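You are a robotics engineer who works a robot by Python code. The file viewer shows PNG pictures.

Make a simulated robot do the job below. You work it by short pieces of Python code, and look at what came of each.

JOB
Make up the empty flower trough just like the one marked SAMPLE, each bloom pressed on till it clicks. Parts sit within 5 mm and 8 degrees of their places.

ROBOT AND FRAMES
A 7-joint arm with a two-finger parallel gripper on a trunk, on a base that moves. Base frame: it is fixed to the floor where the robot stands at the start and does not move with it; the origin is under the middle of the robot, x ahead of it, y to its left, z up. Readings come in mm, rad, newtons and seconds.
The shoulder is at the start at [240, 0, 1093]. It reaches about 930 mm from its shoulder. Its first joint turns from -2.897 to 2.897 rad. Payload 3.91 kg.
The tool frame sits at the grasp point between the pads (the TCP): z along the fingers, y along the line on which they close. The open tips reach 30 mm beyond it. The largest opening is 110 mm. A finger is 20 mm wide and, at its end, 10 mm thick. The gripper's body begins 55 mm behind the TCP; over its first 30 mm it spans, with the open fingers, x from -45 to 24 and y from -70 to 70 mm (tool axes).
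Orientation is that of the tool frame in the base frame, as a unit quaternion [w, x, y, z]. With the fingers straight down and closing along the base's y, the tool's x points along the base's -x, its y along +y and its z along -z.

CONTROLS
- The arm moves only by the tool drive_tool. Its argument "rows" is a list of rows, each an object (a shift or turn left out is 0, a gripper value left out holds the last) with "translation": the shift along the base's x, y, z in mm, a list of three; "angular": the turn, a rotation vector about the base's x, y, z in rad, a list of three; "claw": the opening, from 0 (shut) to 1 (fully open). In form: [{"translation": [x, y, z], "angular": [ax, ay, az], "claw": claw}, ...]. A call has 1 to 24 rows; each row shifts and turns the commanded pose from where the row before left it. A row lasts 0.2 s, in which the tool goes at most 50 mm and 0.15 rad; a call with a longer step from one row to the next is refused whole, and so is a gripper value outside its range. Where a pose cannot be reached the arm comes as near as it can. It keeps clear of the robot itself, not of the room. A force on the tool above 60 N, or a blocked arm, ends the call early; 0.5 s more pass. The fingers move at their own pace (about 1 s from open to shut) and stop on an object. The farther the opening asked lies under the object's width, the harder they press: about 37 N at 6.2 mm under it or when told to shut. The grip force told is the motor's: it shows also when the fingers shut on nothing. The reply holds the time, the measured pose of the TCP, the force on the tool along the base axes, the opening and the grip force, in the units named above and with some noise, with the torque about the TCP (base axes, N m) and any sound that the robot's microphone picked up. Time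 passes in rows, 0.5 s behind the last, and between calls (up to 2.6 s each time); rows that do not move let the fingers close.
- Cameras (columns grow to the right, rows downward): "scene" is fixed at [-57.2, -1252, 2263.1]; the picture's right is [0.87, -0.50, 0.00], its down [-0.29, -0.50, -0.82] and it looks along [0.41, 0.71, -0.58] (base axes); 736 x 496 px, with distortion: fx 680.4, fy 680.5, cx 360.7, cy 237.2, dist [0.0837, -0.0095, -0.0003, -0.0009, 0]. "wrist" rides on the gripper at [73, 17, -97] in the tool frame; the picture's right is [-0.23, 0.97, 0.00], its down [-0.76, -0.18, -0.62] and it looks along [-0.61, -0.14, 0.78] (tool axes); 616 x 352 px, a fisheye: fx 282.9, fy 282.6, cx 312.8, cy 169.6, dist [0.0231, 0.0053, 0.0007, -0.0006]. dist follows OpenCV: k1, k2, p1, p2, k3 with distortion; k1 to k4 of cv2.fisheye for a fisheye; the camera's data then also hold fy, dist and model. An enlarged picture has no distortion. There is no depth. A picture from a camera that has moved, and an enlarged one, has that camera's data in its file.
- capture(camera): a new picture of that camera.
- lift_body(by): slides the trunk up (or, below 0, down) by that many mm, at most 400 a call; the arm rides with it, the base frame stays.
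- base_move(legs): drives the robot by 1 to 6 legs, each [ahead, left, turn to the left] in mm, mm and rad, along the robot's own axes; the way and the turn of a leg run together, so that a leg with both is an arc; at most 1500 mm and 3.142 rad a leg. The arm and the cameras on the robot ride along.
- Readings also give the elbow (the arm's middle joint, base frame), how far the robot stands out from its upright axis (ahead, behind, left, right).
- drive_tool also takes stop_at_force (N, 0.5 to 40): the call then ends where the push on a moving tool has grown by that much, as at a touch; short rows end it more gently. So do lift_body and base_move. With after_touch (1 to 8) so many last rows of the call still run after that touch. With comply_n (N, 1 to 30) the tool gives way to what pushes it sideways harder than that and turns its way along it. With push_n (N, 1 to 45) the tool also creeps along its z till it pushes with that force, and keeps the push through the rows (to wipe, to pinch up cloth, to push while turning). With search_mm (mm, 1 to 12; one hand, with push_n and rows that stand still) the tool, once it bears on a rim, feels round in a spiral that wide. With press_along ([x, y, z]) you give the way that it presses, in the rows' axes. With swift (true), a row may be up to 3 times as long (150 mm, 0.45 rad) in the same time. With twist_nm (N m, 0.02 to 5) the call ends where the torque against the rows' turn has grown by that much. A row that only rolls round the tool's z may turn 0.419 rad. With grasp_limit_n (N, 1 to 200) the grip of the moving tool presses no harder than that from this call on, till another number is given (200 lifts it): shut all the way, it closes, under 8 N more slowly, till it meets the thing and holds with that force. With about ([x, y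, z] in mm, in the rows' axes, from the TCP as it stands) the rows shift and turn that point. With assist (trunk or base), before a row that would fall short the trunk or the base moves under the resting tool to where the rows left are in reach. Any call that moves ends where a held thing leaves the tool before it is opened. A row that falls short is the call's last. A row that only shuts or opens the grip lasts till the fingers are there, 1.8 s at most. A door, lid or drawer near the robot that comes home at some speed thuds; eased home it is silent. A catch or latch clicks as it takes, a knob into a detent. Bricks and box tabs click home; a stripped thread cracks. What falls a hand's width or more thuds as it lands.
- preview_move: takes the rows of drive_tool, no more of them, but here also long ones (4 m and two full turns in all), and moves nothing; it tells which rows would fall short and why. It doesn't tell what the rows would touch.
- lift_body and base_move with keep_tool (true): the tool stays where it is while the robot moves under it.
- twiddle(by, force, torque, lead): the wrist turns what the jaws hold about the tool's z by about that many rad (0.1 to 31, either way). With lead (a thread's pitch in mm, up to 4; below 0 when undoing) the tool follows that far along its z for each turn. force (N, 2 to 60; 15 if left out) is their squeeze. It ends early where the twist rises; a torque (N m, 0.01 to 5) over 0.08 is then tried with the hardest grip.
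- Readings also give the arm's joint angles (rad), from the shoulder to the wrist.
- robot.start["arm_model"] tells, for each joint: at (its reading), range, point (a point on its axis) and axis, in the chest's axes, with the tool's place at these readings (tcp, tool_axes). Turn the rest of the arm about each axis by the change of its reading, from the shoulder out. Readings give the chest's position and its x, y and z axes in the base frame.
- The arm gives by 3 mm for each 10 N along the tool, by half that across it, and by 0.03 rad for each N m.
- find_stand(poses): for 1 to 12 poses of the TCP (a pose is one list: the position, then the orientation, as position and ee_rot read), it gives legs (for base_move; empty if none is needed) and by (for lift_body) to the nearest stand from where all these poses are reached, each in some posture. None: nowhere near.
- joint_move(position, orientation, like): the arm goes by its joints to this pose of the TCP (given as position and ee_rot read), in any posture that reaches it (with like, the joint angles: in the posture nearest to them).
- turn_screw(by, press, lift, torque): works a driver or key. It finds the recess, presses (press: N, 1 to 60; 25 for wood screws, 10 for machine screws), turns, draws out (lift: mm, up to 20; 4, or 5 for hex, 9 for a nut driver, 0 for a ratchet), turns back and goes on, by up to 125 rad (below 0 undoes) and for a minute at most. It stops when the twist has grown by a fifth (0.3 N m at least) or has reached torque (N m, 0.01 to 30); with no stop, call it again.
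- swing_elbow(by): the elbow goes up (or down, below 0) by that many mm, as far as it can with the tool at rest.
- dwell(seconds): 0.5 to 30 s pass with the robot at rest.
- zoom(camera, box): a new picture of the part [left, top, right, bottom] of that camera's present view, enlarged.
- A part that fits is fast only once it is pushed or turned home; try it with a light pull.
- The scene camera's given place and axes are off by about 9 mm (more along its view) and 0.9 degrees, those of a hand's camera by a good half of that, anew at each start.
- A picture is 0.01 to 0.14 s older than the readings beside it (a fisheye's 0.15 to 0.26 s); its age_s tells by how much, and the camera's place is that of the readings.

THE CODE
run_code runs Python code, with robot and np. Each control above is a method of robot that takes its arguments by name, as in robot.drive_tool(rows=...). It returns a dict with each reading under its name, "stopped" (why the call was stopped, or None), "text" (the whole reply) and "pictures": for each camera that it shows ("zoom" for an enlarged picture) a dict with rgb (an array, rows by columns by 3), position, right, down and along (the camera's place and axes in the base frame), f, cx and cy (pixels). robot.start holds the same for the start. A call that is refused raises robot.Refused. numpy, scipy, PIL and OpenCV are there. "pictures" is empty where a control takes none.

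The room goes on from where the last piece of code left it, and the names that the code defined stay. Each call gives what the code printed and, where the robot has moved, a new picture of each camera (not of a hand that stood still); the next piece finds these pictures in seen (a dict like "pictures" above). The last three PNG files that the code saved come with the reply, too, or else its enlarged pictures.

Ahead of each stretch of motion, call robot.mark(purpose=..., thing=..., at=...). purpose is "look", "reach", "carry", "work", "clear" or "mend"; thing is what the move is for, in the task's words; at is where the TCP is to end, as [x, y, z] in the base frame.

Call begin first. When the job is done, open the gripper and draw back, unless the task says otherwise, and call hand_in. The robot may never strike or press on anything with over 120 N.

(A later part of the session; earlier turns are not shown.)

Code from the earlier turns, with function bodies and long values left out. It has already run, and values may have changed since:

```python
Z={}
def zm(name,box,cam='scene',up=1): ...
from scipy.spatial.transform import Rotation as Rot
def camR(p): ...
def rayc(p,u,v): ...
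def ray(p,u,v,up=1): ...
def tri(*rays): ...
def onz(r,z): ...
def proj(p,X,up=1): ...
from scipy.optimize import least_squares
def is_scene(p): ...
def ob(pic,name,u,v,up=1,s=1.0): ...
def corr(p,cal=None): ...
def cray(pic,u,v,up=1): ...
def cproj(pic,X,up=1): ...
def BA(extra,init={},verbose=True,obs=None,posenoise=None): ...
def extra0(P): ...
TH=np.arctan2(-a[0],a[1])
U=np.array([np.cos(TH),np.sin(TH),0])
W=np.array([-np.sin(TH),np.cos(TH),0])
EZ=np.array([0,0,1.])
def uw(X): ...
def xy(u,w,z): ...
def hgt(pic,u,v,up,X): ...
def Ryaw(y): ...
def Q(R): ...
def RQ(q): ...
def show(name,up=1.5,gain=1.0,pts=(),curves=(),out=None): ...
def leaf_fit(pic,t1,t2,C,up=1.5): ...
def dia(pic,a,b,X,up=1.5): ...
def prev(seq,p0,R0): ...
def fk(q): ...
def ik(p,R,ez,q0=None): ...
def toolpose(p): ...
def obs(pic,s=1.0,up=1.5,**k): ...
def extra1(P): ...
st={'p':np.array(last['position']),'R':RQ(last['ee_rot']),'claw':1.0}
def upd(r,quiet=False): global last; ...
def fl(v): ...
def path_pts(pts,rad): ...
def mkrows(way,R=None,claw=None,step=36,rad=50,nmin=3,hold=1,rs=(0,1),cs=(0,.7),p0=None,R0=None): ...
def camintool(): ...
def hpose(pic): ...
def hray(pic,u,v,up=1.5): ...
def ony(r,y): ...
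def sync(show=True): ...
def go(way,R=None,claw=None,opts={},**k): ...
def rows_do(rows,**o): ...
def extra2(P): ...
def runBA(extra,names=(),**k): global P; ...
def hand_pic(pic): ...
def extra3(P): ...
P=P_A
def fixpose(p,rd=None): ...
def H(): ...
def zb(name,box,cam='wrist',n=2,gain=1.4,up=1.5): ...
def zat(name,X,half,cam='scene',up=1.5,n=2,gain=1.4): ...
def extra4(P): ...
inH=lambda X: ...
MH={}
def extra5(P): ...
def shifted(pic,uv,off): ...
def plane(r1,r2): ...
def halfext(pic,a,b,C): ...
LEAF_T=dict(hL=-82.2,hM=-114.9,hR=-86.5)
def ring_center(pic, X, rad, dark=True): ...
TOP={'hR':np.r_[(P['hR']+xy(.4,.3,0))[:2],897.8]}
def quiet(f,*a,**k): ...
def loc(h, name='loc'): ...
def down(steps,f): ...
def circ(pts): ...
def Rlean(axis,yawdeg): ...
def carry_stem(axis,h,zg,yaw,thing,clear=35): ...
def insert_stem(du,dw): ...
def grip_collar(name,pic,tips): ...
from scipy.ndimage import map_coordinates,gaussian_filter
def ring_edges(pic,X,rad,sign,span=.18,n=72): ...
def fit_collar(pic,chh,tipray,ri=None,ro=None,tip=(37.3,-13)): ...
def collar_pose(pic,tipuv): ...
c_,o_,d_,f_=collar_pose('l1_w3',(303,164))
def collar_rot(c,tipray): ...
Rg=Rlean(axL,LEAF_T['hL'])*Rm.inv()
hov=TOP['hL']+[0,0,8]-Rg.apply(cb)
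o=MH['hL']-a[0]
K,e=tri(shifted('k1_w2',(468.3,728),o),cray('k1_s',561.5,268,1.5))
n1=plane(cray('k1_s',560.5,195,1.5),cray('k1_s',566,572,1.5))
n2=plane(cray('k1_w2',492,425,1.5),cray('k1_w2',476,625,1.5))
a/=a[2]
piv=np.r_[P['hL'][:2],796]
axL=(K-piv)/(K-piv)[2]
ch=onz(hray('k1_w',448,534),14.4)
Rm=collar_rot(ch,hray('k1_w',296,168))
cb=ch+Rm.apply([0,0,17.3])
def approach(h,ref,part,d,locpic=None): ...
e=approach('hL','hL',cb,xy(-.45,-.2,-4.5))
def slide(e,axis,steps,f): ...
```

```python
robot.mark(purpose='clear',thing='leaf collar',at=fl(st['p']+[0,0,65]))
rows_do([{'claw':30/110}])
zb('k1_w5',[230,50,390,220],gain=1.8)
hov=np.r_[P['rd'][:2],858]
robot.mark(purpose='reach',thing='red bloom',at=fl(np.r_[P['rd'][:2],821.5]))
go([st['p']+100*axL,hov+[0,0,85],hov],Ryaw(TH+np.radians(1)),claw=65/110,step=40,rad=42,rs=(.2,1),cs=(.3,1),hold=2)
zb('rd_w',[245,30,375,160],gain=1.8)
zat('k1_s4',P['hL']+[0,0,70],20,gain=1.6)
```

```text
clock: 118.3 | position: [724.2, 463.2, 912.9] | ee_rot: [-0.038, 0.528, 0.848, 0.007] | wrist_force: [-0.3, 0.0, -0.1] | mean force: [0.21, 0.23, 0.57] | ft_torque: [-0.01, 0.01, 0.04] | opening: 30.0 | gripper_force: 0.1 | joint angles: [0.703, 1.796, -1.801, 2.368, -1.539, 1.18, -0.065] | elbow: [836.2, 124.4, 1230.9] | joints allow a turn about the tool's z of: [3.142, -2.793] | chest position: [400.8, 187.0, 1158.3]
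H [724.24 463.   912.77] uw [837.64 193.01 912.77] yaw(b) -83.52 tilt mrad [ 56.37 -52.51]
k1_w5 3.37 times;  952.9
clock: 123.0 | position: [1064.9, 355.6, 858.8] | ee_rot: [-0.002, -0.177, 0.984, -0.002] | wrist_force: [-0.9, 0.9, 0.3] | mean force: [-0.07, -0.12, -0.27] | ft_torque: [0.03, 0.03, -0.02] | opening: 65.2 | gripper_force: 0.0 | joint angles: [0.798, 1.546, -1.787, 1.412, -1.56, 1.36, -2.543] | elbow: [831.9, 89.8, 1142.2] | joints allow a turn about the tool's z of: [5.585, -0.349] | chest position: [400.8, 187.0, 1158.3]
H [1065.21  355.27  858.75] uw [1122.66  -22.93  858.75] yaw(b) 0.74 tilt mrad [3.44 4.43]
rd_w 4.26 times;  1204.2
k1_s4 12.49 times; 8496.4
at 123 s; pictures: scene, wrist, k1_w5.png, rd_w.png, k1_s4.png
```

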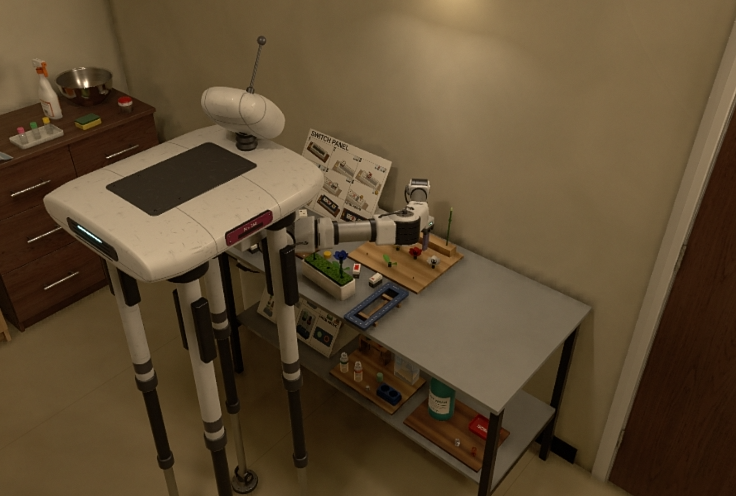

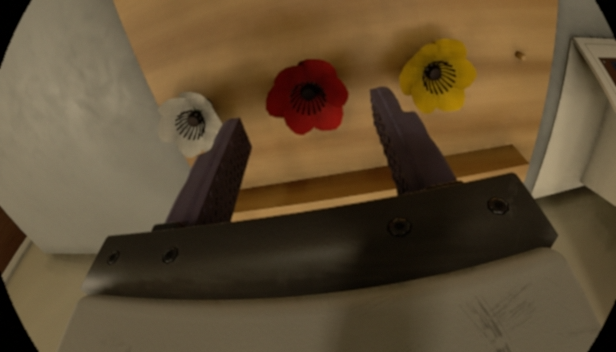

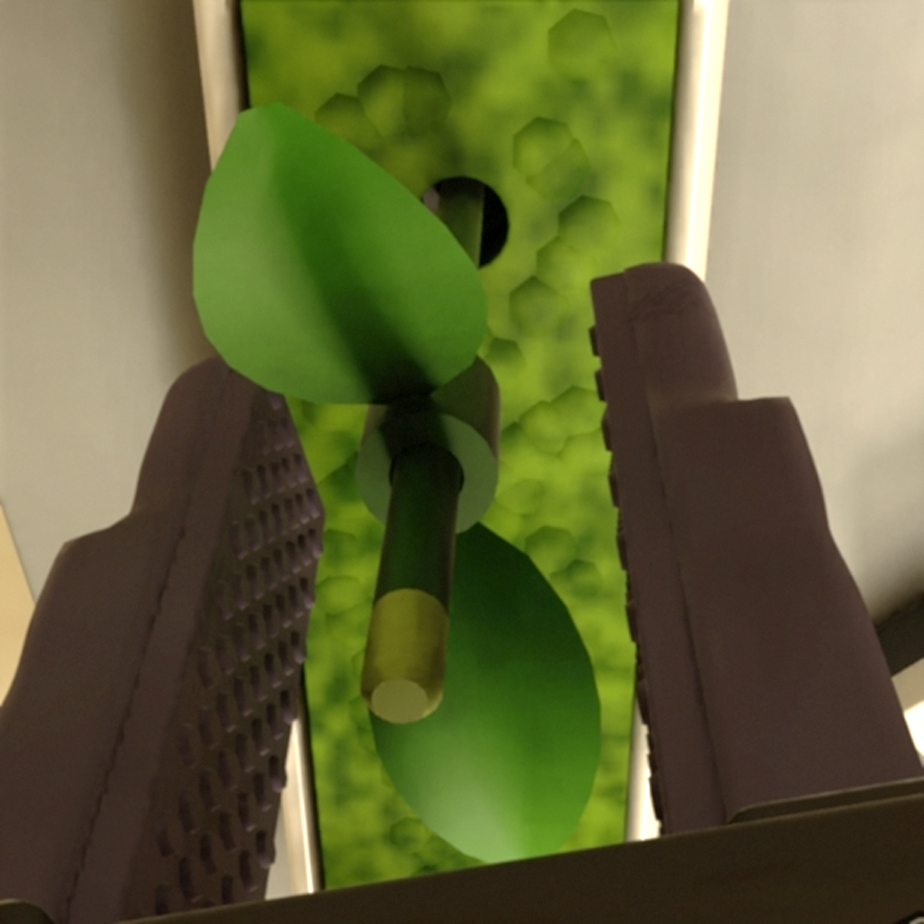

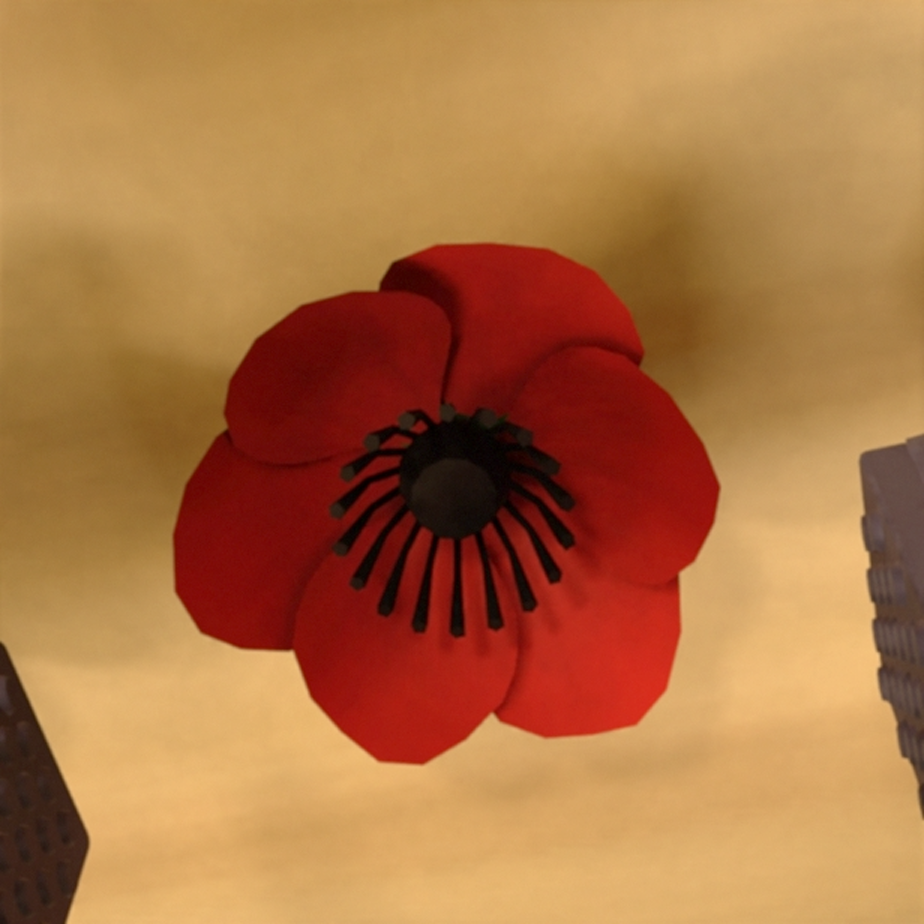

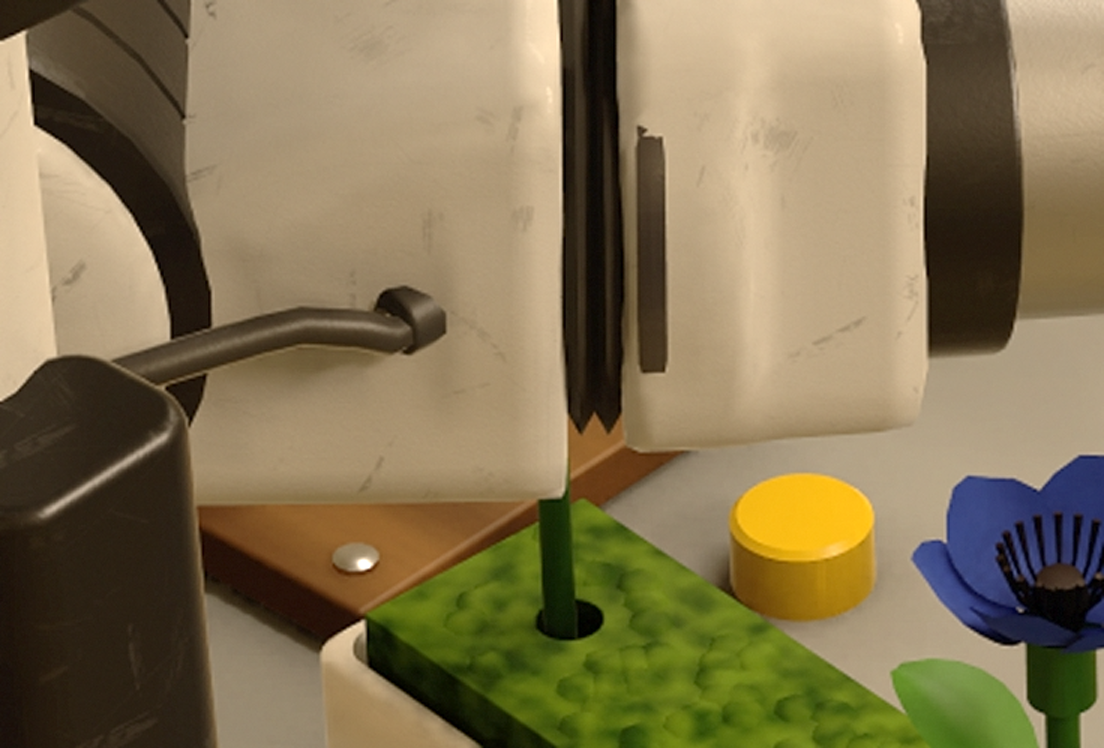

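```python
def grip_bloom(name,pic,uv):
    c=onz(cray(pic,*uv,1.5),797.7); print('dome',uw(c),inH(c))
    r=go(np.r_[c[:2],821.7],None,step=7,opts=dict(stop_at_force=4))
    zb(name+'_w2',[230,50,390,210],gain=2)
    assert not r['stopped']
    # the dark heart of the bloom should lie where it did for the blue one
    g=Z[name+'_w2']['rgb'].max(2); m=gaussian_filter(g,22); m=m[150:450,150:450]; k=np.unravel_index(m.argmin(),m.shape); k=(np.array(k[::-1])+150)*1.5; print('heart',k)
    assert abs(k[0]-450)<22 and abs(k[1]-415)<50
    rows_do([{'claw':.2}],grasp_limit_n=12)
    zb(name+'_w3',[230,50,390,210],gain=2)
    zat(name+'_s3',P[name],16,gain=1.4)
grip_bloom('rd','rd_w',(453,498))
```

```text
dome [1122.75  -23.13  797.7 ] [-0.38 -0.02 61.05]
clock: 125.3 | position: [1066.1, 355.2, 822.7] | ee_rot: [-0.002, -0.177, 0.984, -0.002] | wrist_force: [-0.1, -0.3, 0.6] | ft_torque: [0.02, 0.02, 0.01] | opening: 65.2 | gripper_force: 0.1 | joint angles: [0.782, 1.496, -1.827, 1.377, -1.597, 1.311, -2.552] | elbow: [834.1, 96.1, 1122.8] | joints allow a turn about the tool's z of: [5.585, -0.349] | chest position: [400.8, 187.1, 1158.3]
H [1065.77  355.55  822.13] uw [1123.28  -22.85  822.13] yaw(b) 0.69 tilt mrad [3.52 4.62]
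rd_w2 3.54 times;  1001.3
heart [456. 432.]
clock: 127.1 | position: [1066.6, 355.0, 822.6] | ee_rot: [-0.002, -0.177, 0.984, -0.002] | wrist_force: [0.3, -0.5, -0.2] | mean force: [-0.01, 0.0, -0.03] | ft_torque: [0.02, 0.01, 0.05] | opening: 48.6 | gripper_force: 9.8 | joint angles: [0.782, 1.494, -1.827, 1.374, -1.595, 1.311, -2.553] | elbow: [834.1, 96.1, 1122.8] | joints allow a turn about the tool's z of: [5.585, -0.349] | chest position: [400.8, 187.0, 1158.3]
H [1066.54  354.93  821.7 ] uw [1123.8   -23.69  821.7 ] yaw(b) 0.74 tilt mrad [3.14 4.5 ]
rd_w3 3.54 times;  1001.3
rd_s3 15.51 times; 10550.3
at 127 s; pictures: scene, wrist, rd_w2.png, rd_w3.png, rd_s3.png
```

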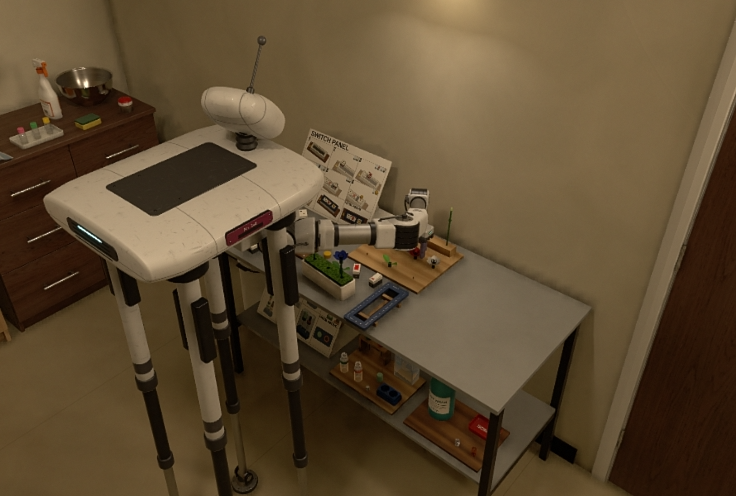

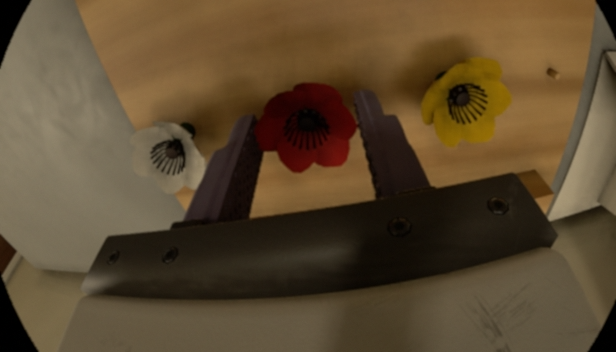

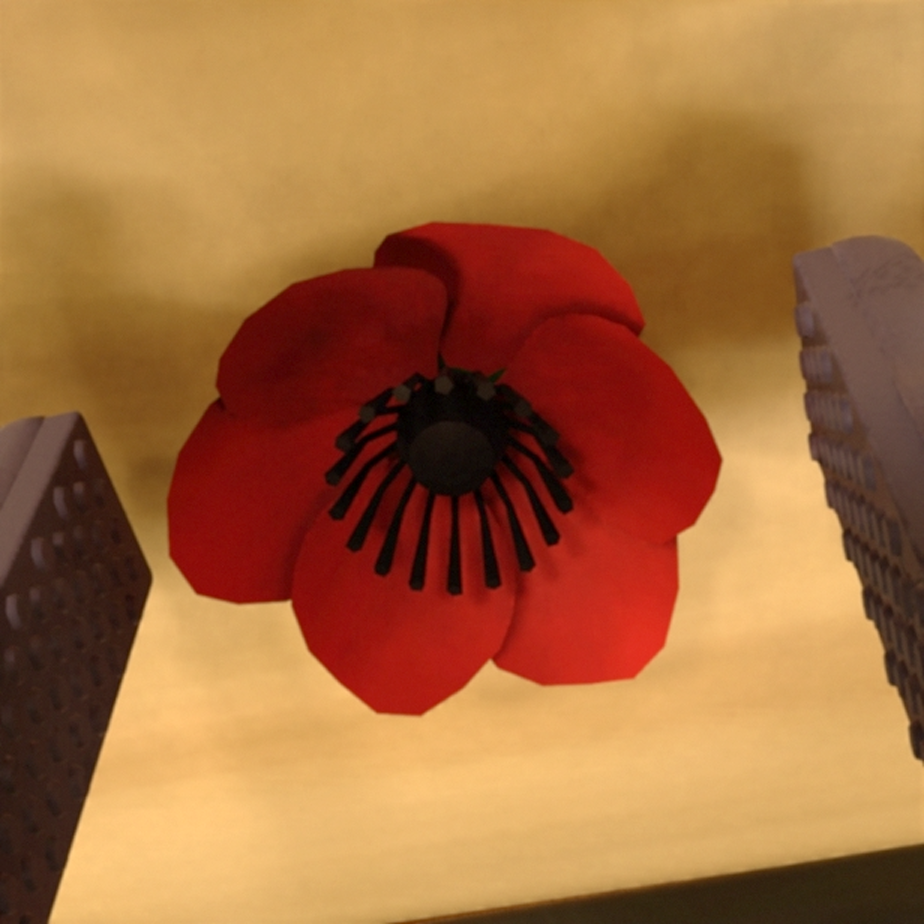

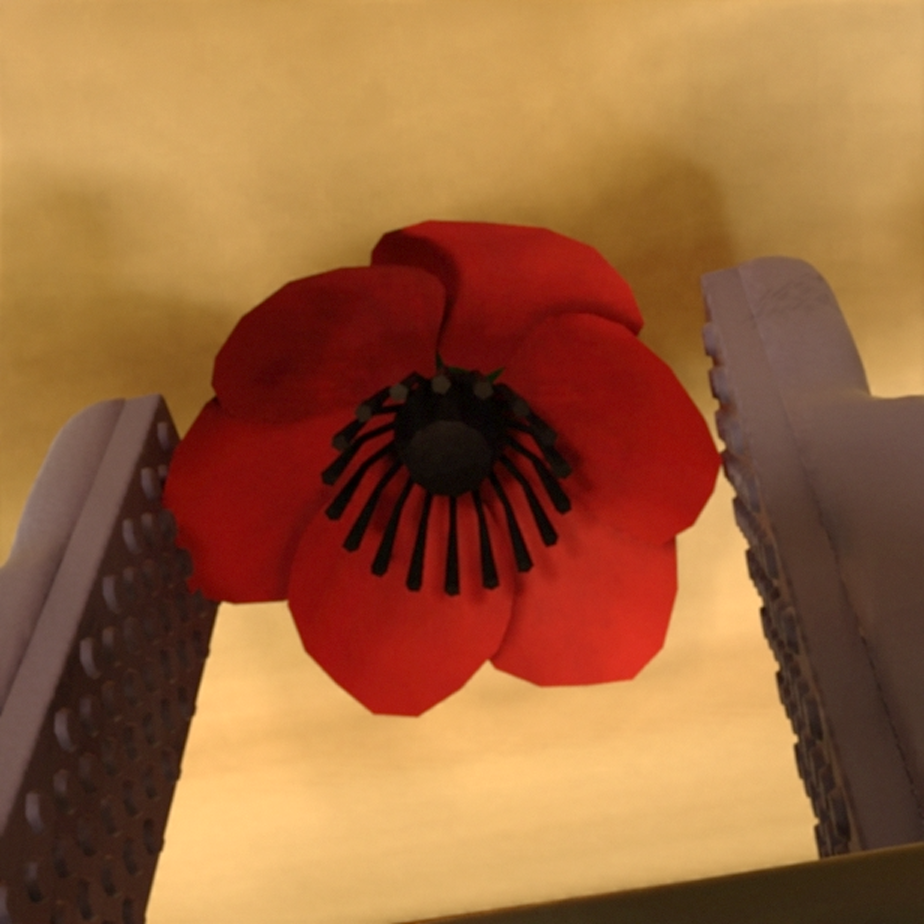

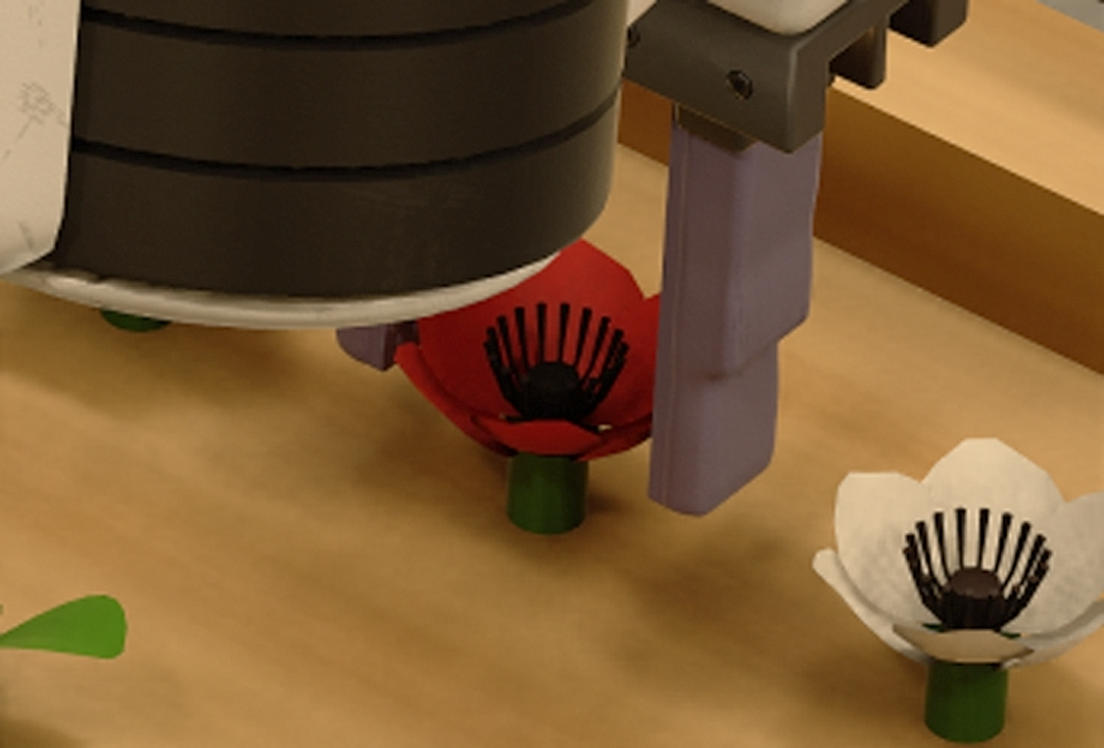

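```python
dw=onz(cray('rd_w3',450,458,1.5),797.7); dome=inH(dw); sb=inH(dw-[0,0,26.5]); print(dome,sb); R_at=st['R']
print('top at release',uw(onz(cray('k1_w5',400,701,1.5),932.2)-onz(cray('k1_w5',463,222,1.5),827.3)+MH['hL']-P['hL']))
X=np.r_[P['hL'][:2],855];print((555.5-cproj('k1_s4',X,1.5)[0])/5.3,cproj('k1_s4',X,1.5))
TOP['hL']=np.r_[(P['hL']+xy(-.5,0,0))[:2],932.2]
Rg=Rot.from_rotvec([0,0,np.radians(-6.7)])*R_at; hov=TOP['hL']+[0,0,14]-Rg.apply(sb)
robot.mark(purpose='carry',thing='red bloom',at=fl(hov-[0,0,25]))
go([np.r_[st['p'][:2],hov[2]+28],hov+[0,0,28],hov],Rg,claw=0.2,step=40,rad=115,rs=(.25,.9),hold=2,opts=dict(grasp_limit_n=25))
zb('rd_w4',[230,50,390,210],gain=2)
zb('rd_w5',[280,25,344,89],gain=1.8)
zat('rd_s4',P['hL']+[0,0,50],16,gain=1.6)
```

```text
[-0.38  0.07 23.99] [-0.5   0.15 50.49]
top at release [  1.47  -2.03 118.9 ]
-0.4712969391688311 [558.   498.94]
clock: 131.8 | position: [719.3, 464.5, 996.0] | ee_rot: [-0.002, -0.12, 0.993, 0.0] | wrist_force: [0.6, -0.1, -1.0] | mean force: [0.69, -0.17, -0.11] | ft_torque: [0.01, 0.02, -0.01] | opening: 48.4 | gripper_force: 22.1 | joint angles: [0.71, 1.871, -1.55, 2.375, -1.342, 1.374, -1.403] | elbow: [828.3, 129.2, 1267.2] | joints allow a turn about the tool's z of: [4.363, -1.571] | chest position: [400.8, 187.0, 1158.3]
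H [719.13 464.16 996.47] uw [833.22 195.82 996.47] yaw(b) -5.81 tilt mrad [2.98 1.17]
rd_w4 3.54 times;  1001.3
rd_w5 8.12 times;  2297.9
rd_s4 15.51 times; 10550.3
at 132 s; pictures: scene, wrist, rd_w4.png, rd_w5.png, rd_s4.png
```

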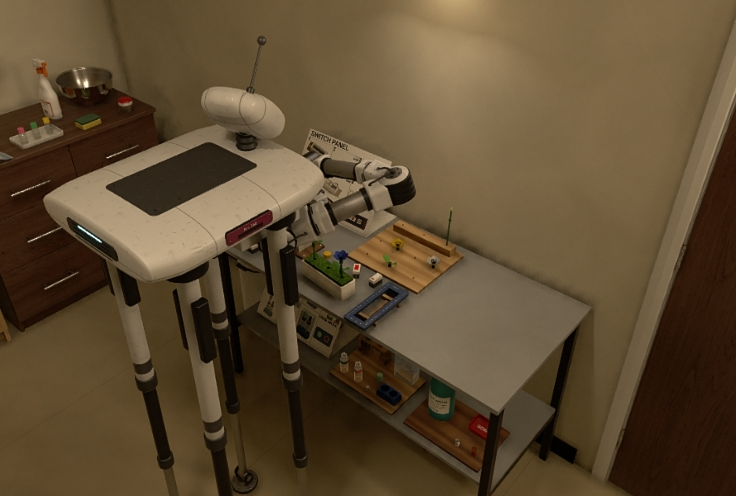

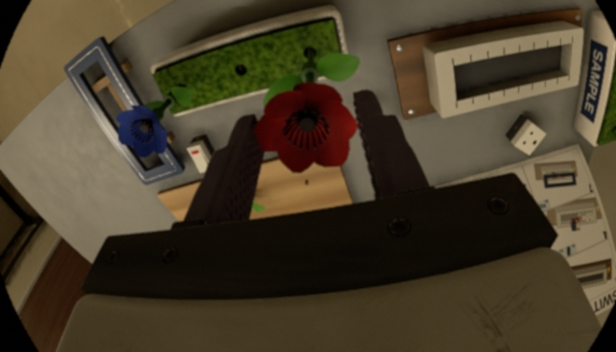

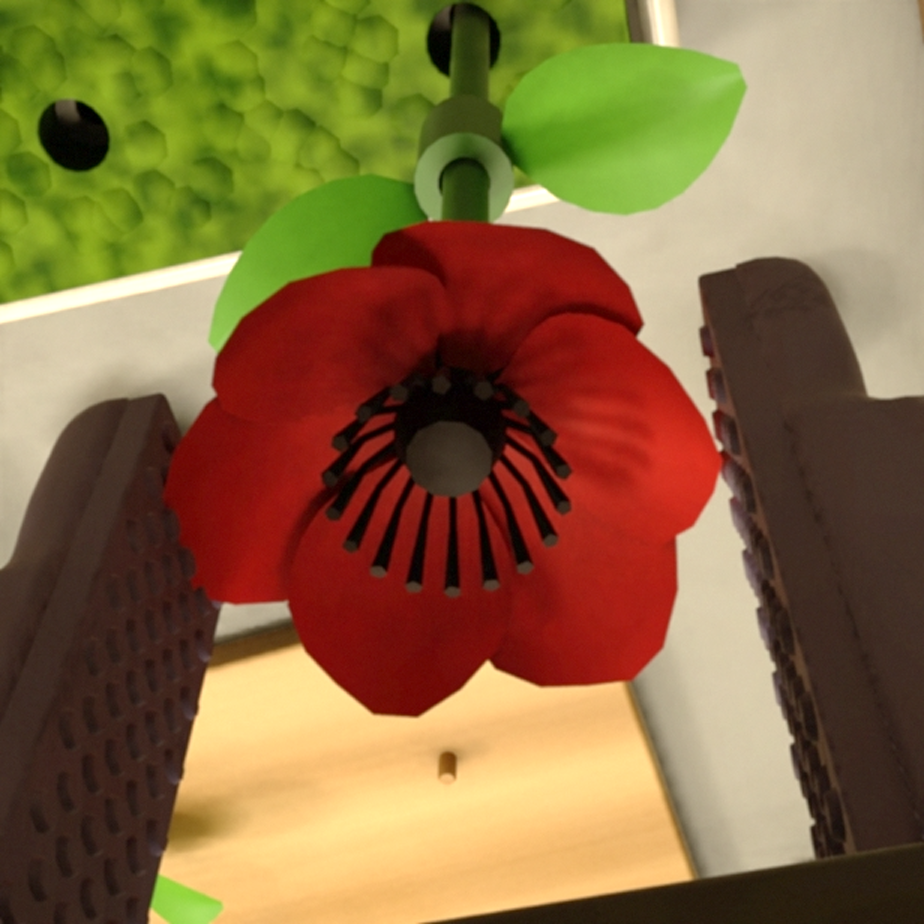

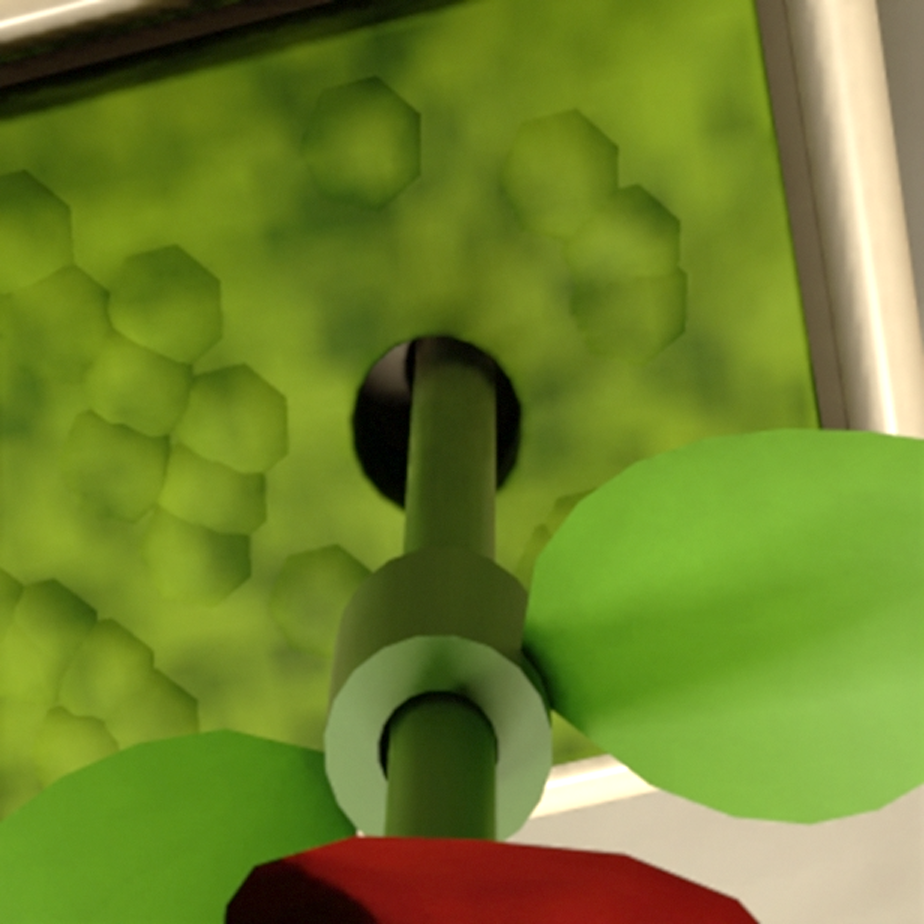

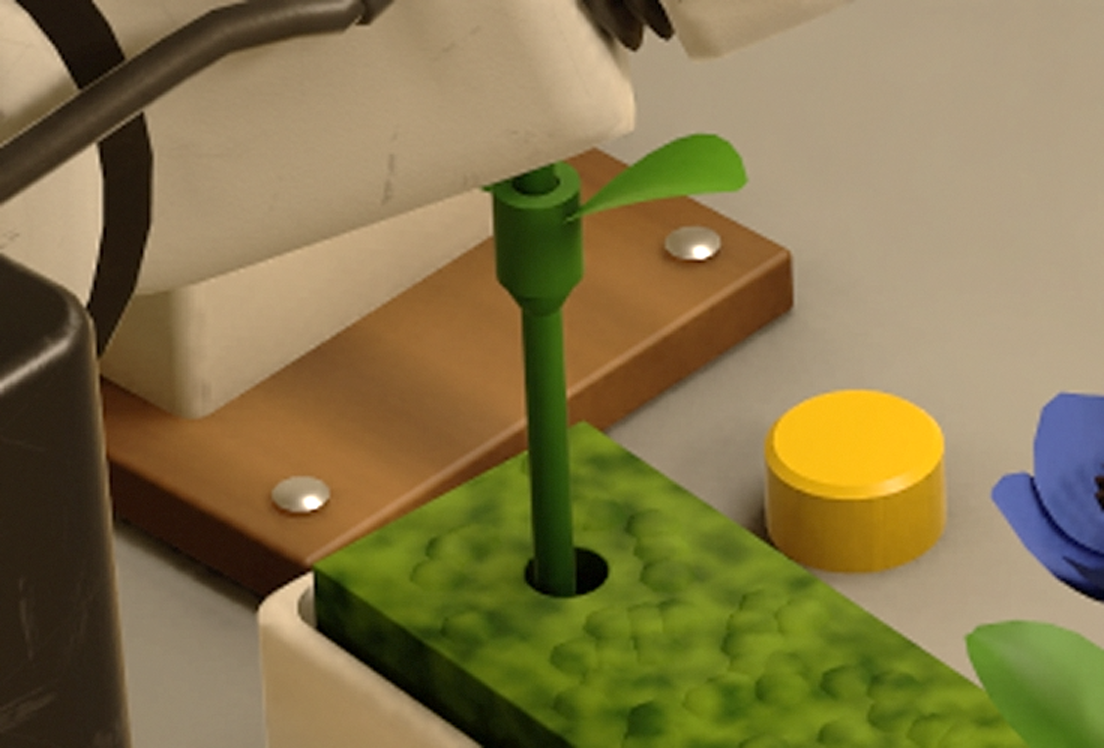

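```python
a=ring_center('rd_w5',MH['hL'],6.35); o=MH['hL']-a[0]; print('loc',uw(o),a[1:])
C,e=tri(shifted('rd_w5',(438,748),o),cray('rd_s4',536,182,1.5)); print('collar',uw(C-P['hL']),C[2],e)
K=onz(shifted('rd_w5',(441.5,750.5),o),C[2]); print('stem at collar',uw(K-P['hL']))
n1=plane(cray('rd_s4',543,325,1.5),cray('rd_s4',555,572,1.5)); n2=plane(cray('rd_w5',454.5,370,1.5),cray('rd_w5',440.5,825,1.5))
a=np.cross(n1,n2);a/=a[2];print('lean',uw(a)*1000)
piv=np.r_[P['hL'][:2],796]; a2=(K-piv)/(K-piv)[2]; print(uw(a2)*1000); axL=(a+a2)/2; TOP['hL']=K+axL*(932.2-K[2]); print(uw(TOP['hL']-P['hL']))
e=st['p']+o+st['R'].apply(sb)-TOP['hL']; print('socket - top',uw(e))
A=onz(shifted('rd_w4',(742,76),o),C[2]+13);print('leaf',np.degrees(np.arctan2((C-A)@W,(C-A)@U)),np.linalg.norm((C-A)[:2]))
```

```text
loc [0.63 0.16 0.  ] (np.float64(6.309246569553125), np.float64(0.08795076309877503))
collar [-0.63  0.25 85.29] 898.5908198312806 [0.1, 0.1]
stem at collar [-0.34  0.35 85.29]
lean [   0.25   -1.4  1000.  ]
[  -3.35    3.38 1000.  ]
[ -0.4    0.38 118.9 ]
socket - top [-0.78 -0.39 13.78]
leaf -81.59081903839184 36.76285058634391
at 132 s; pictures: none, as the robot has not moved
```

```python
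e=approach('hL','hL',sb,xy(.8,.35,-10.5))
zat('rd_s5',P['hL']+[0,0,50],16,gain=1.6)
```

```text
clock: 132.8 | position: [720.3, 466.7, 987.9] | ee_rot: [-0.002, -0.12, 0.993, -0.001] | wrist_force: [0.2, 0.7, -0.5] | ft_torque: [-0.01, 0.02, 0.0] | opening: 48.4 | gripper_force: 22.2 | joint angles: [0.698, 1.861, -1.581, 2.37, -1.372, 1.36, -1.398] | elbow: [831.4, 128.1, 1261.0] | joints allow a turn about the tool's z of: [4.363, -1.571] | chest position: [400.8, 187.1, 1158.3]
H [720.55 466.65 987.34] uw [835.39 197.68 987.34] yaw(b) -5.8 tilt mrad [2.28 3.36]
loc hL [ 0.6  -0.16  0.  ] 6.33 0.056
part - top [1.36 1.04 4.64]
rd_s5 15.51 times; 10550.3
at 133 s; pictures: scene, wrist, loc.png, rd_s5.png
```

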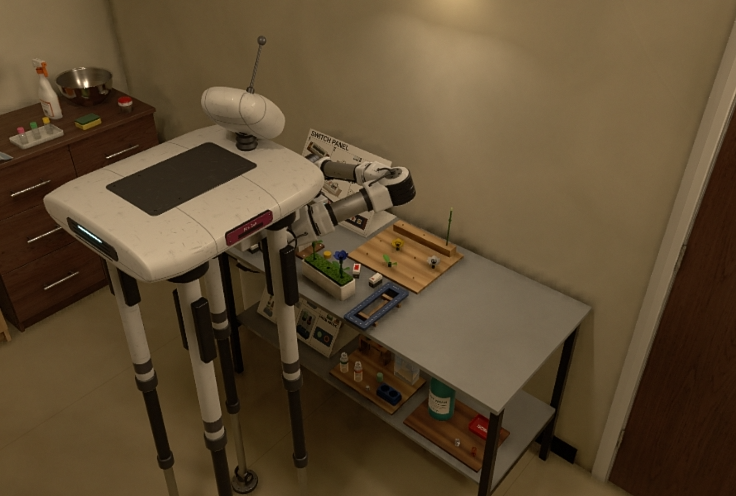

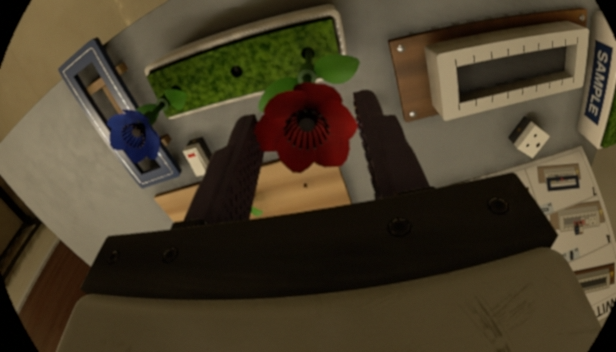

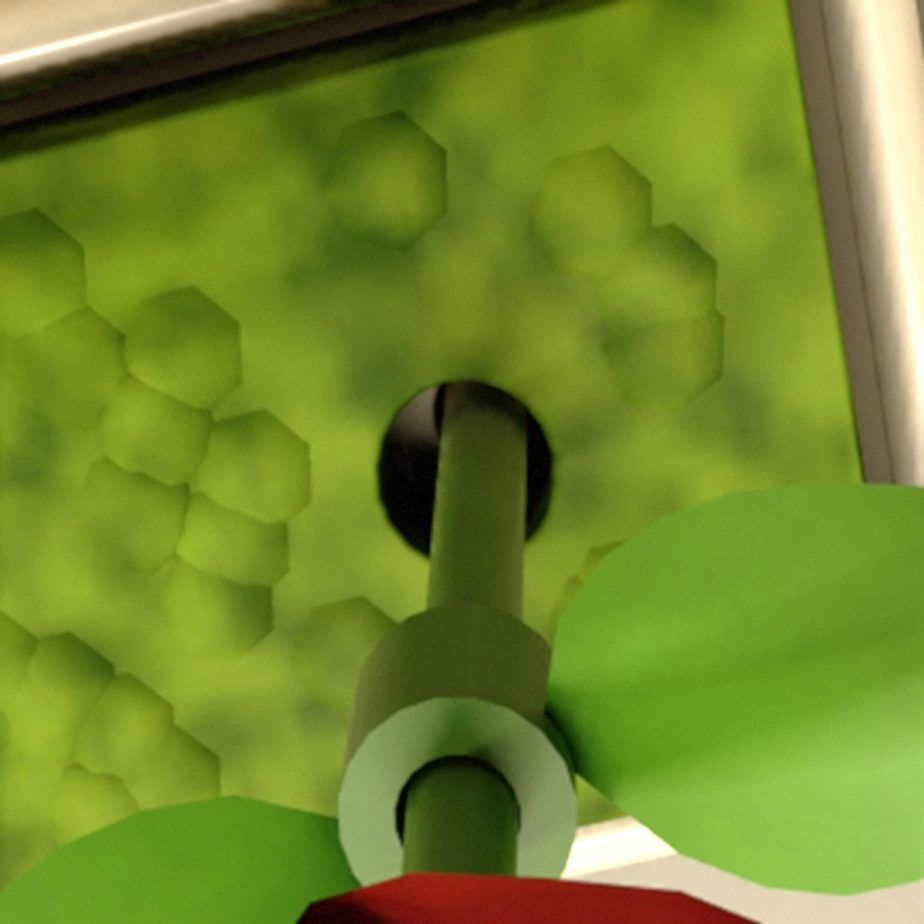

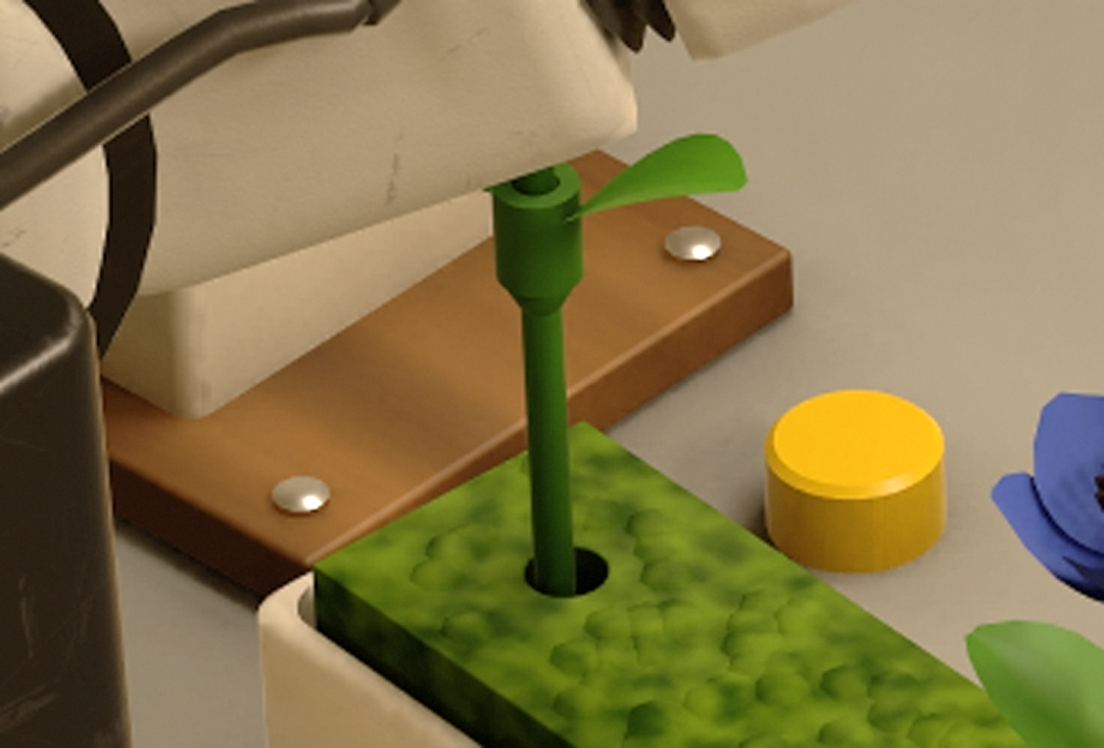

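```python
e=approach('hL','hL',sb,xy(-1.0,-.8,-2.2))
assert np.linalg.norm(e[:2])<1.15
robot.mark(purpose='work',thing='red bloom',at=fl(np.r_[st['p'][:2],921.3+sb[2]]))
r=slide(e,EZ,[.8]+[1.5]*11,5)
print('socket bottom',st['p'][2]-sb[2])
zb('rd_w6',[230,50,390,210],gain=2)
zat('rd_s6',P['hL']+[0,0,50],16,gain=1.6)
```

```text
clock: 133.7 | position: [719.8, 464.6, 984.9] | ee_rot: [-0.002, -0.12, 0.993, -0.001] | wrist_force: [0.2, 0.1, -0.1] | ft_torque: [-0.03, 0.03, -0.04] | opening: 48.4 | gripper_force: 21.3 | joint angles: [0.7, 1.859, -1.585, 2.374, -1.375, 1.358, -1.398] | elbow: [835.4, 127.3, 1256.9] | joints allow a turn about the tool's z of: [4.363, -1.571] | chest position: [400.8, 187.0, 1158.3]
H [720.08 465.57 984.58] uw [834.58 196.83 984.58] yaw(b) -5.81 tilt mrad [2.78 2.57]
loc hL [ 0.9  -0.25  0.  ] 6.3 0.003
part - top [0.84 0.14 1.88]
clock: 136.6 | position: [719.6, 464.5, 972.2] | ee_rot: [-0.001, -0.12, 0.993, 0.0] | wrist_force: [0.5, 0.4, 1.3] | ft_torque: [0.02, 0.02, 0.0] | opening: 48.4 | gripper_force: 22.2 | joint angles: [0.695, 1.847, -1.618, 2.382, -1.412, 1.342, -1.384] | elbow: [832.7, 132.9, 1255.8] | joints allow a turn about the tool's z of: [4.363, -1.571] | chest position: [400.7, 187.0, 1158.2] | heard: snap | stopped in row 12: the force on the tool changed by as much as was asked; the commanded pose now lies on the row's line, as far along as the tool got
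H [719.7  464.36 971.92] uw [833.82 195.81 971.92] yaw(b) -5.79 tilt mrad [0.67 0.61]
socket bottom 921.4250659812886
rd_w6 3.54 times;  1001.3
rd_s6 15.51 times; 10550.3
at 137 s; pictures: scene, wrist, loc.png, rd_w6.png, rd_s6.png
```

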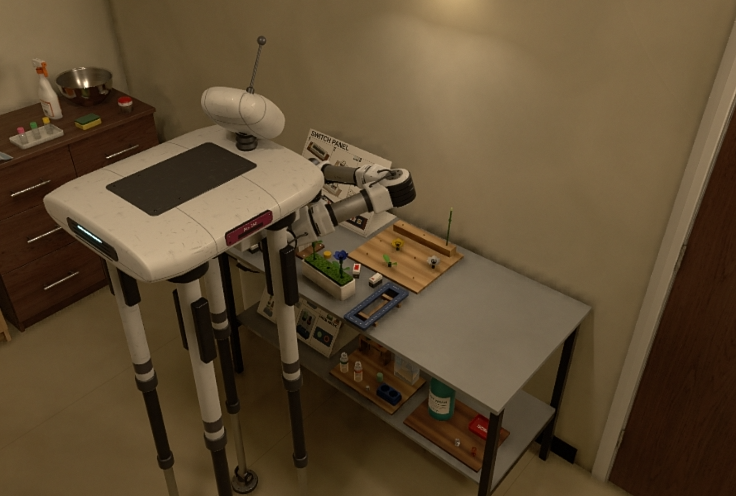

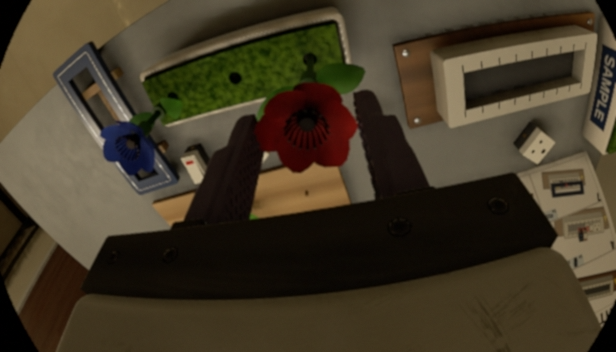

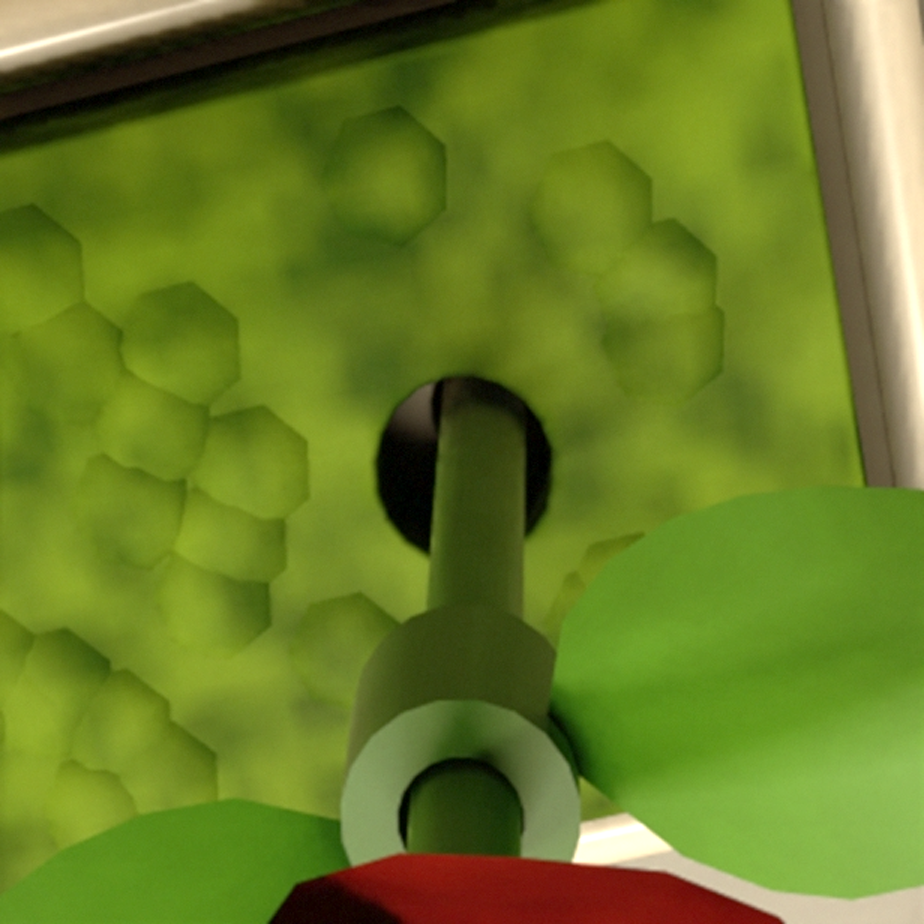

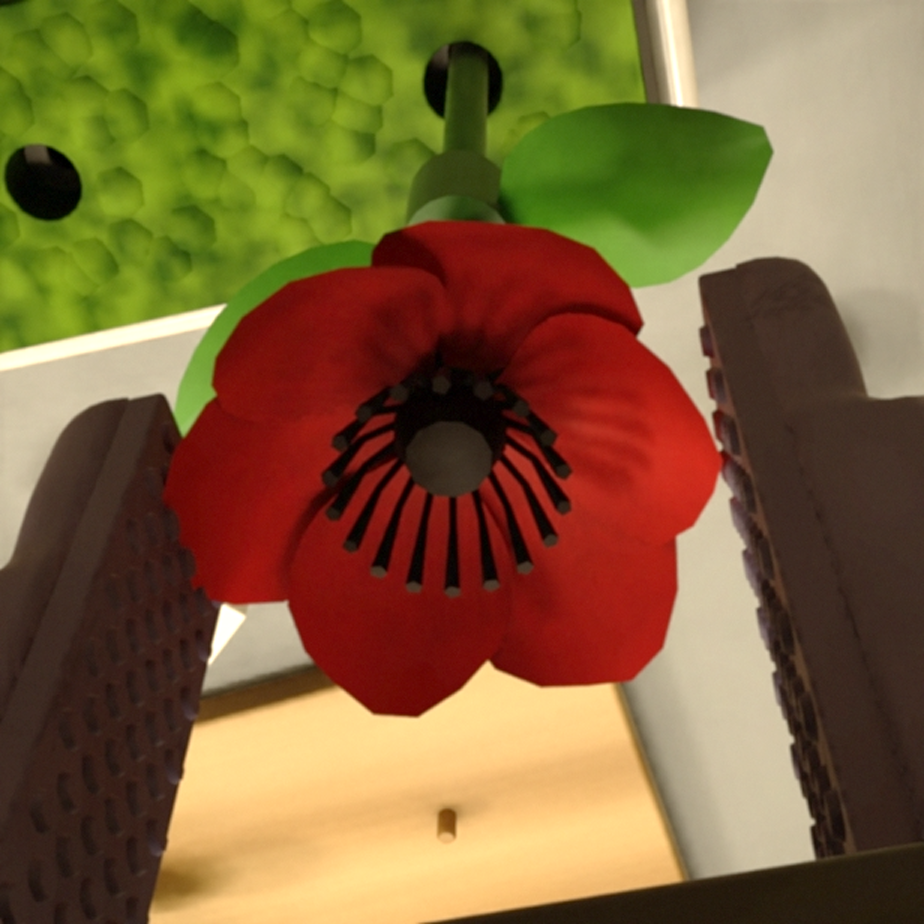

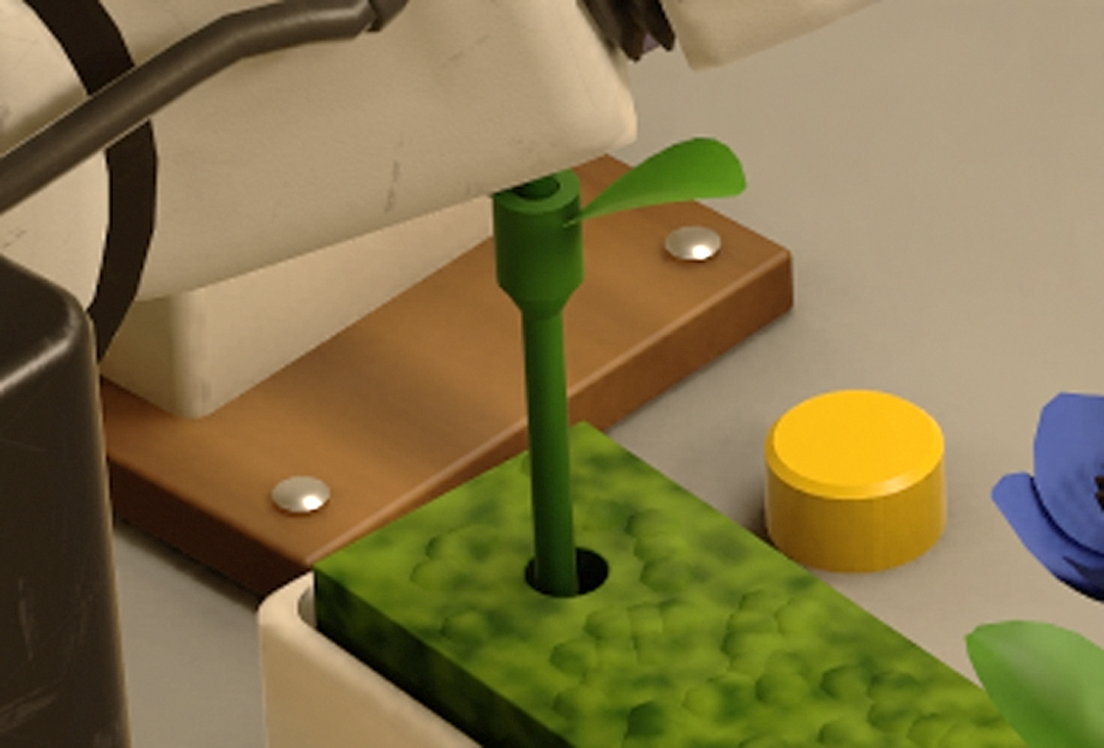

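```python
r=rows_do([{'translation':[0,0,1.5]}]*3,stop_at_force=4)
zat('rd_s7',P['hL']+[0,0,50],16,gain=1.6)
t3,e=tri(cray('s3_w2',193,773,1.5),cray('s2_s',958,196,1.5)); k3,e2=tri(cray('s3_w2',459,510,1.5),cray('s2_s',935.5,387,1.5)); h3,e3=tri(cray('s3_w2',801,169,1.5),cray('stems',787.5,666,1.5)); print(uw(t3),e,uw(k3),e2,uw(h3),e3,uw(P['s3k']),uw(P['s3h']))
```

```text
clock: 137.5 | position: [719.3, 465.1, 976.5] | ee_rot: [-0.001, -0.12, 0.993, 0.0] | wrist_force: [-0.3, 0.7, -0.4] | ft_torque: [0.02, -0.02, 0.04] | opening: 48.4 | gripper_force: 21.3 | joint angles: [0.696, 1.852, -1.606, 2.382, -1.398, 1.347, -1.388] | elbow: [832.6, 132.0, 1255.9] | joints allow a turn about the tool's z of: [4.363, -1.571] | chest position: [400.8, 187.0, 1158.3]
H [719.32 464.78 976.03] uw [833.61 196.34 976.03] yaw(b) -5.8 tilt mrad [1.07 0.69]
rd_s7 15.51 times; 10550.3
[1232.94  -86.56  962.3 ] [0.3, 0.3] [1231.59  -86.14  911.65] [0.4, 0.4] [1228.31  -83.48  801.94] [0.2, 0.2] [1231.65  -86.03  911.49] [1228.33  -83.42  801.67]
at 137 s; pictures: scene, wrist, rd_s7.png
```

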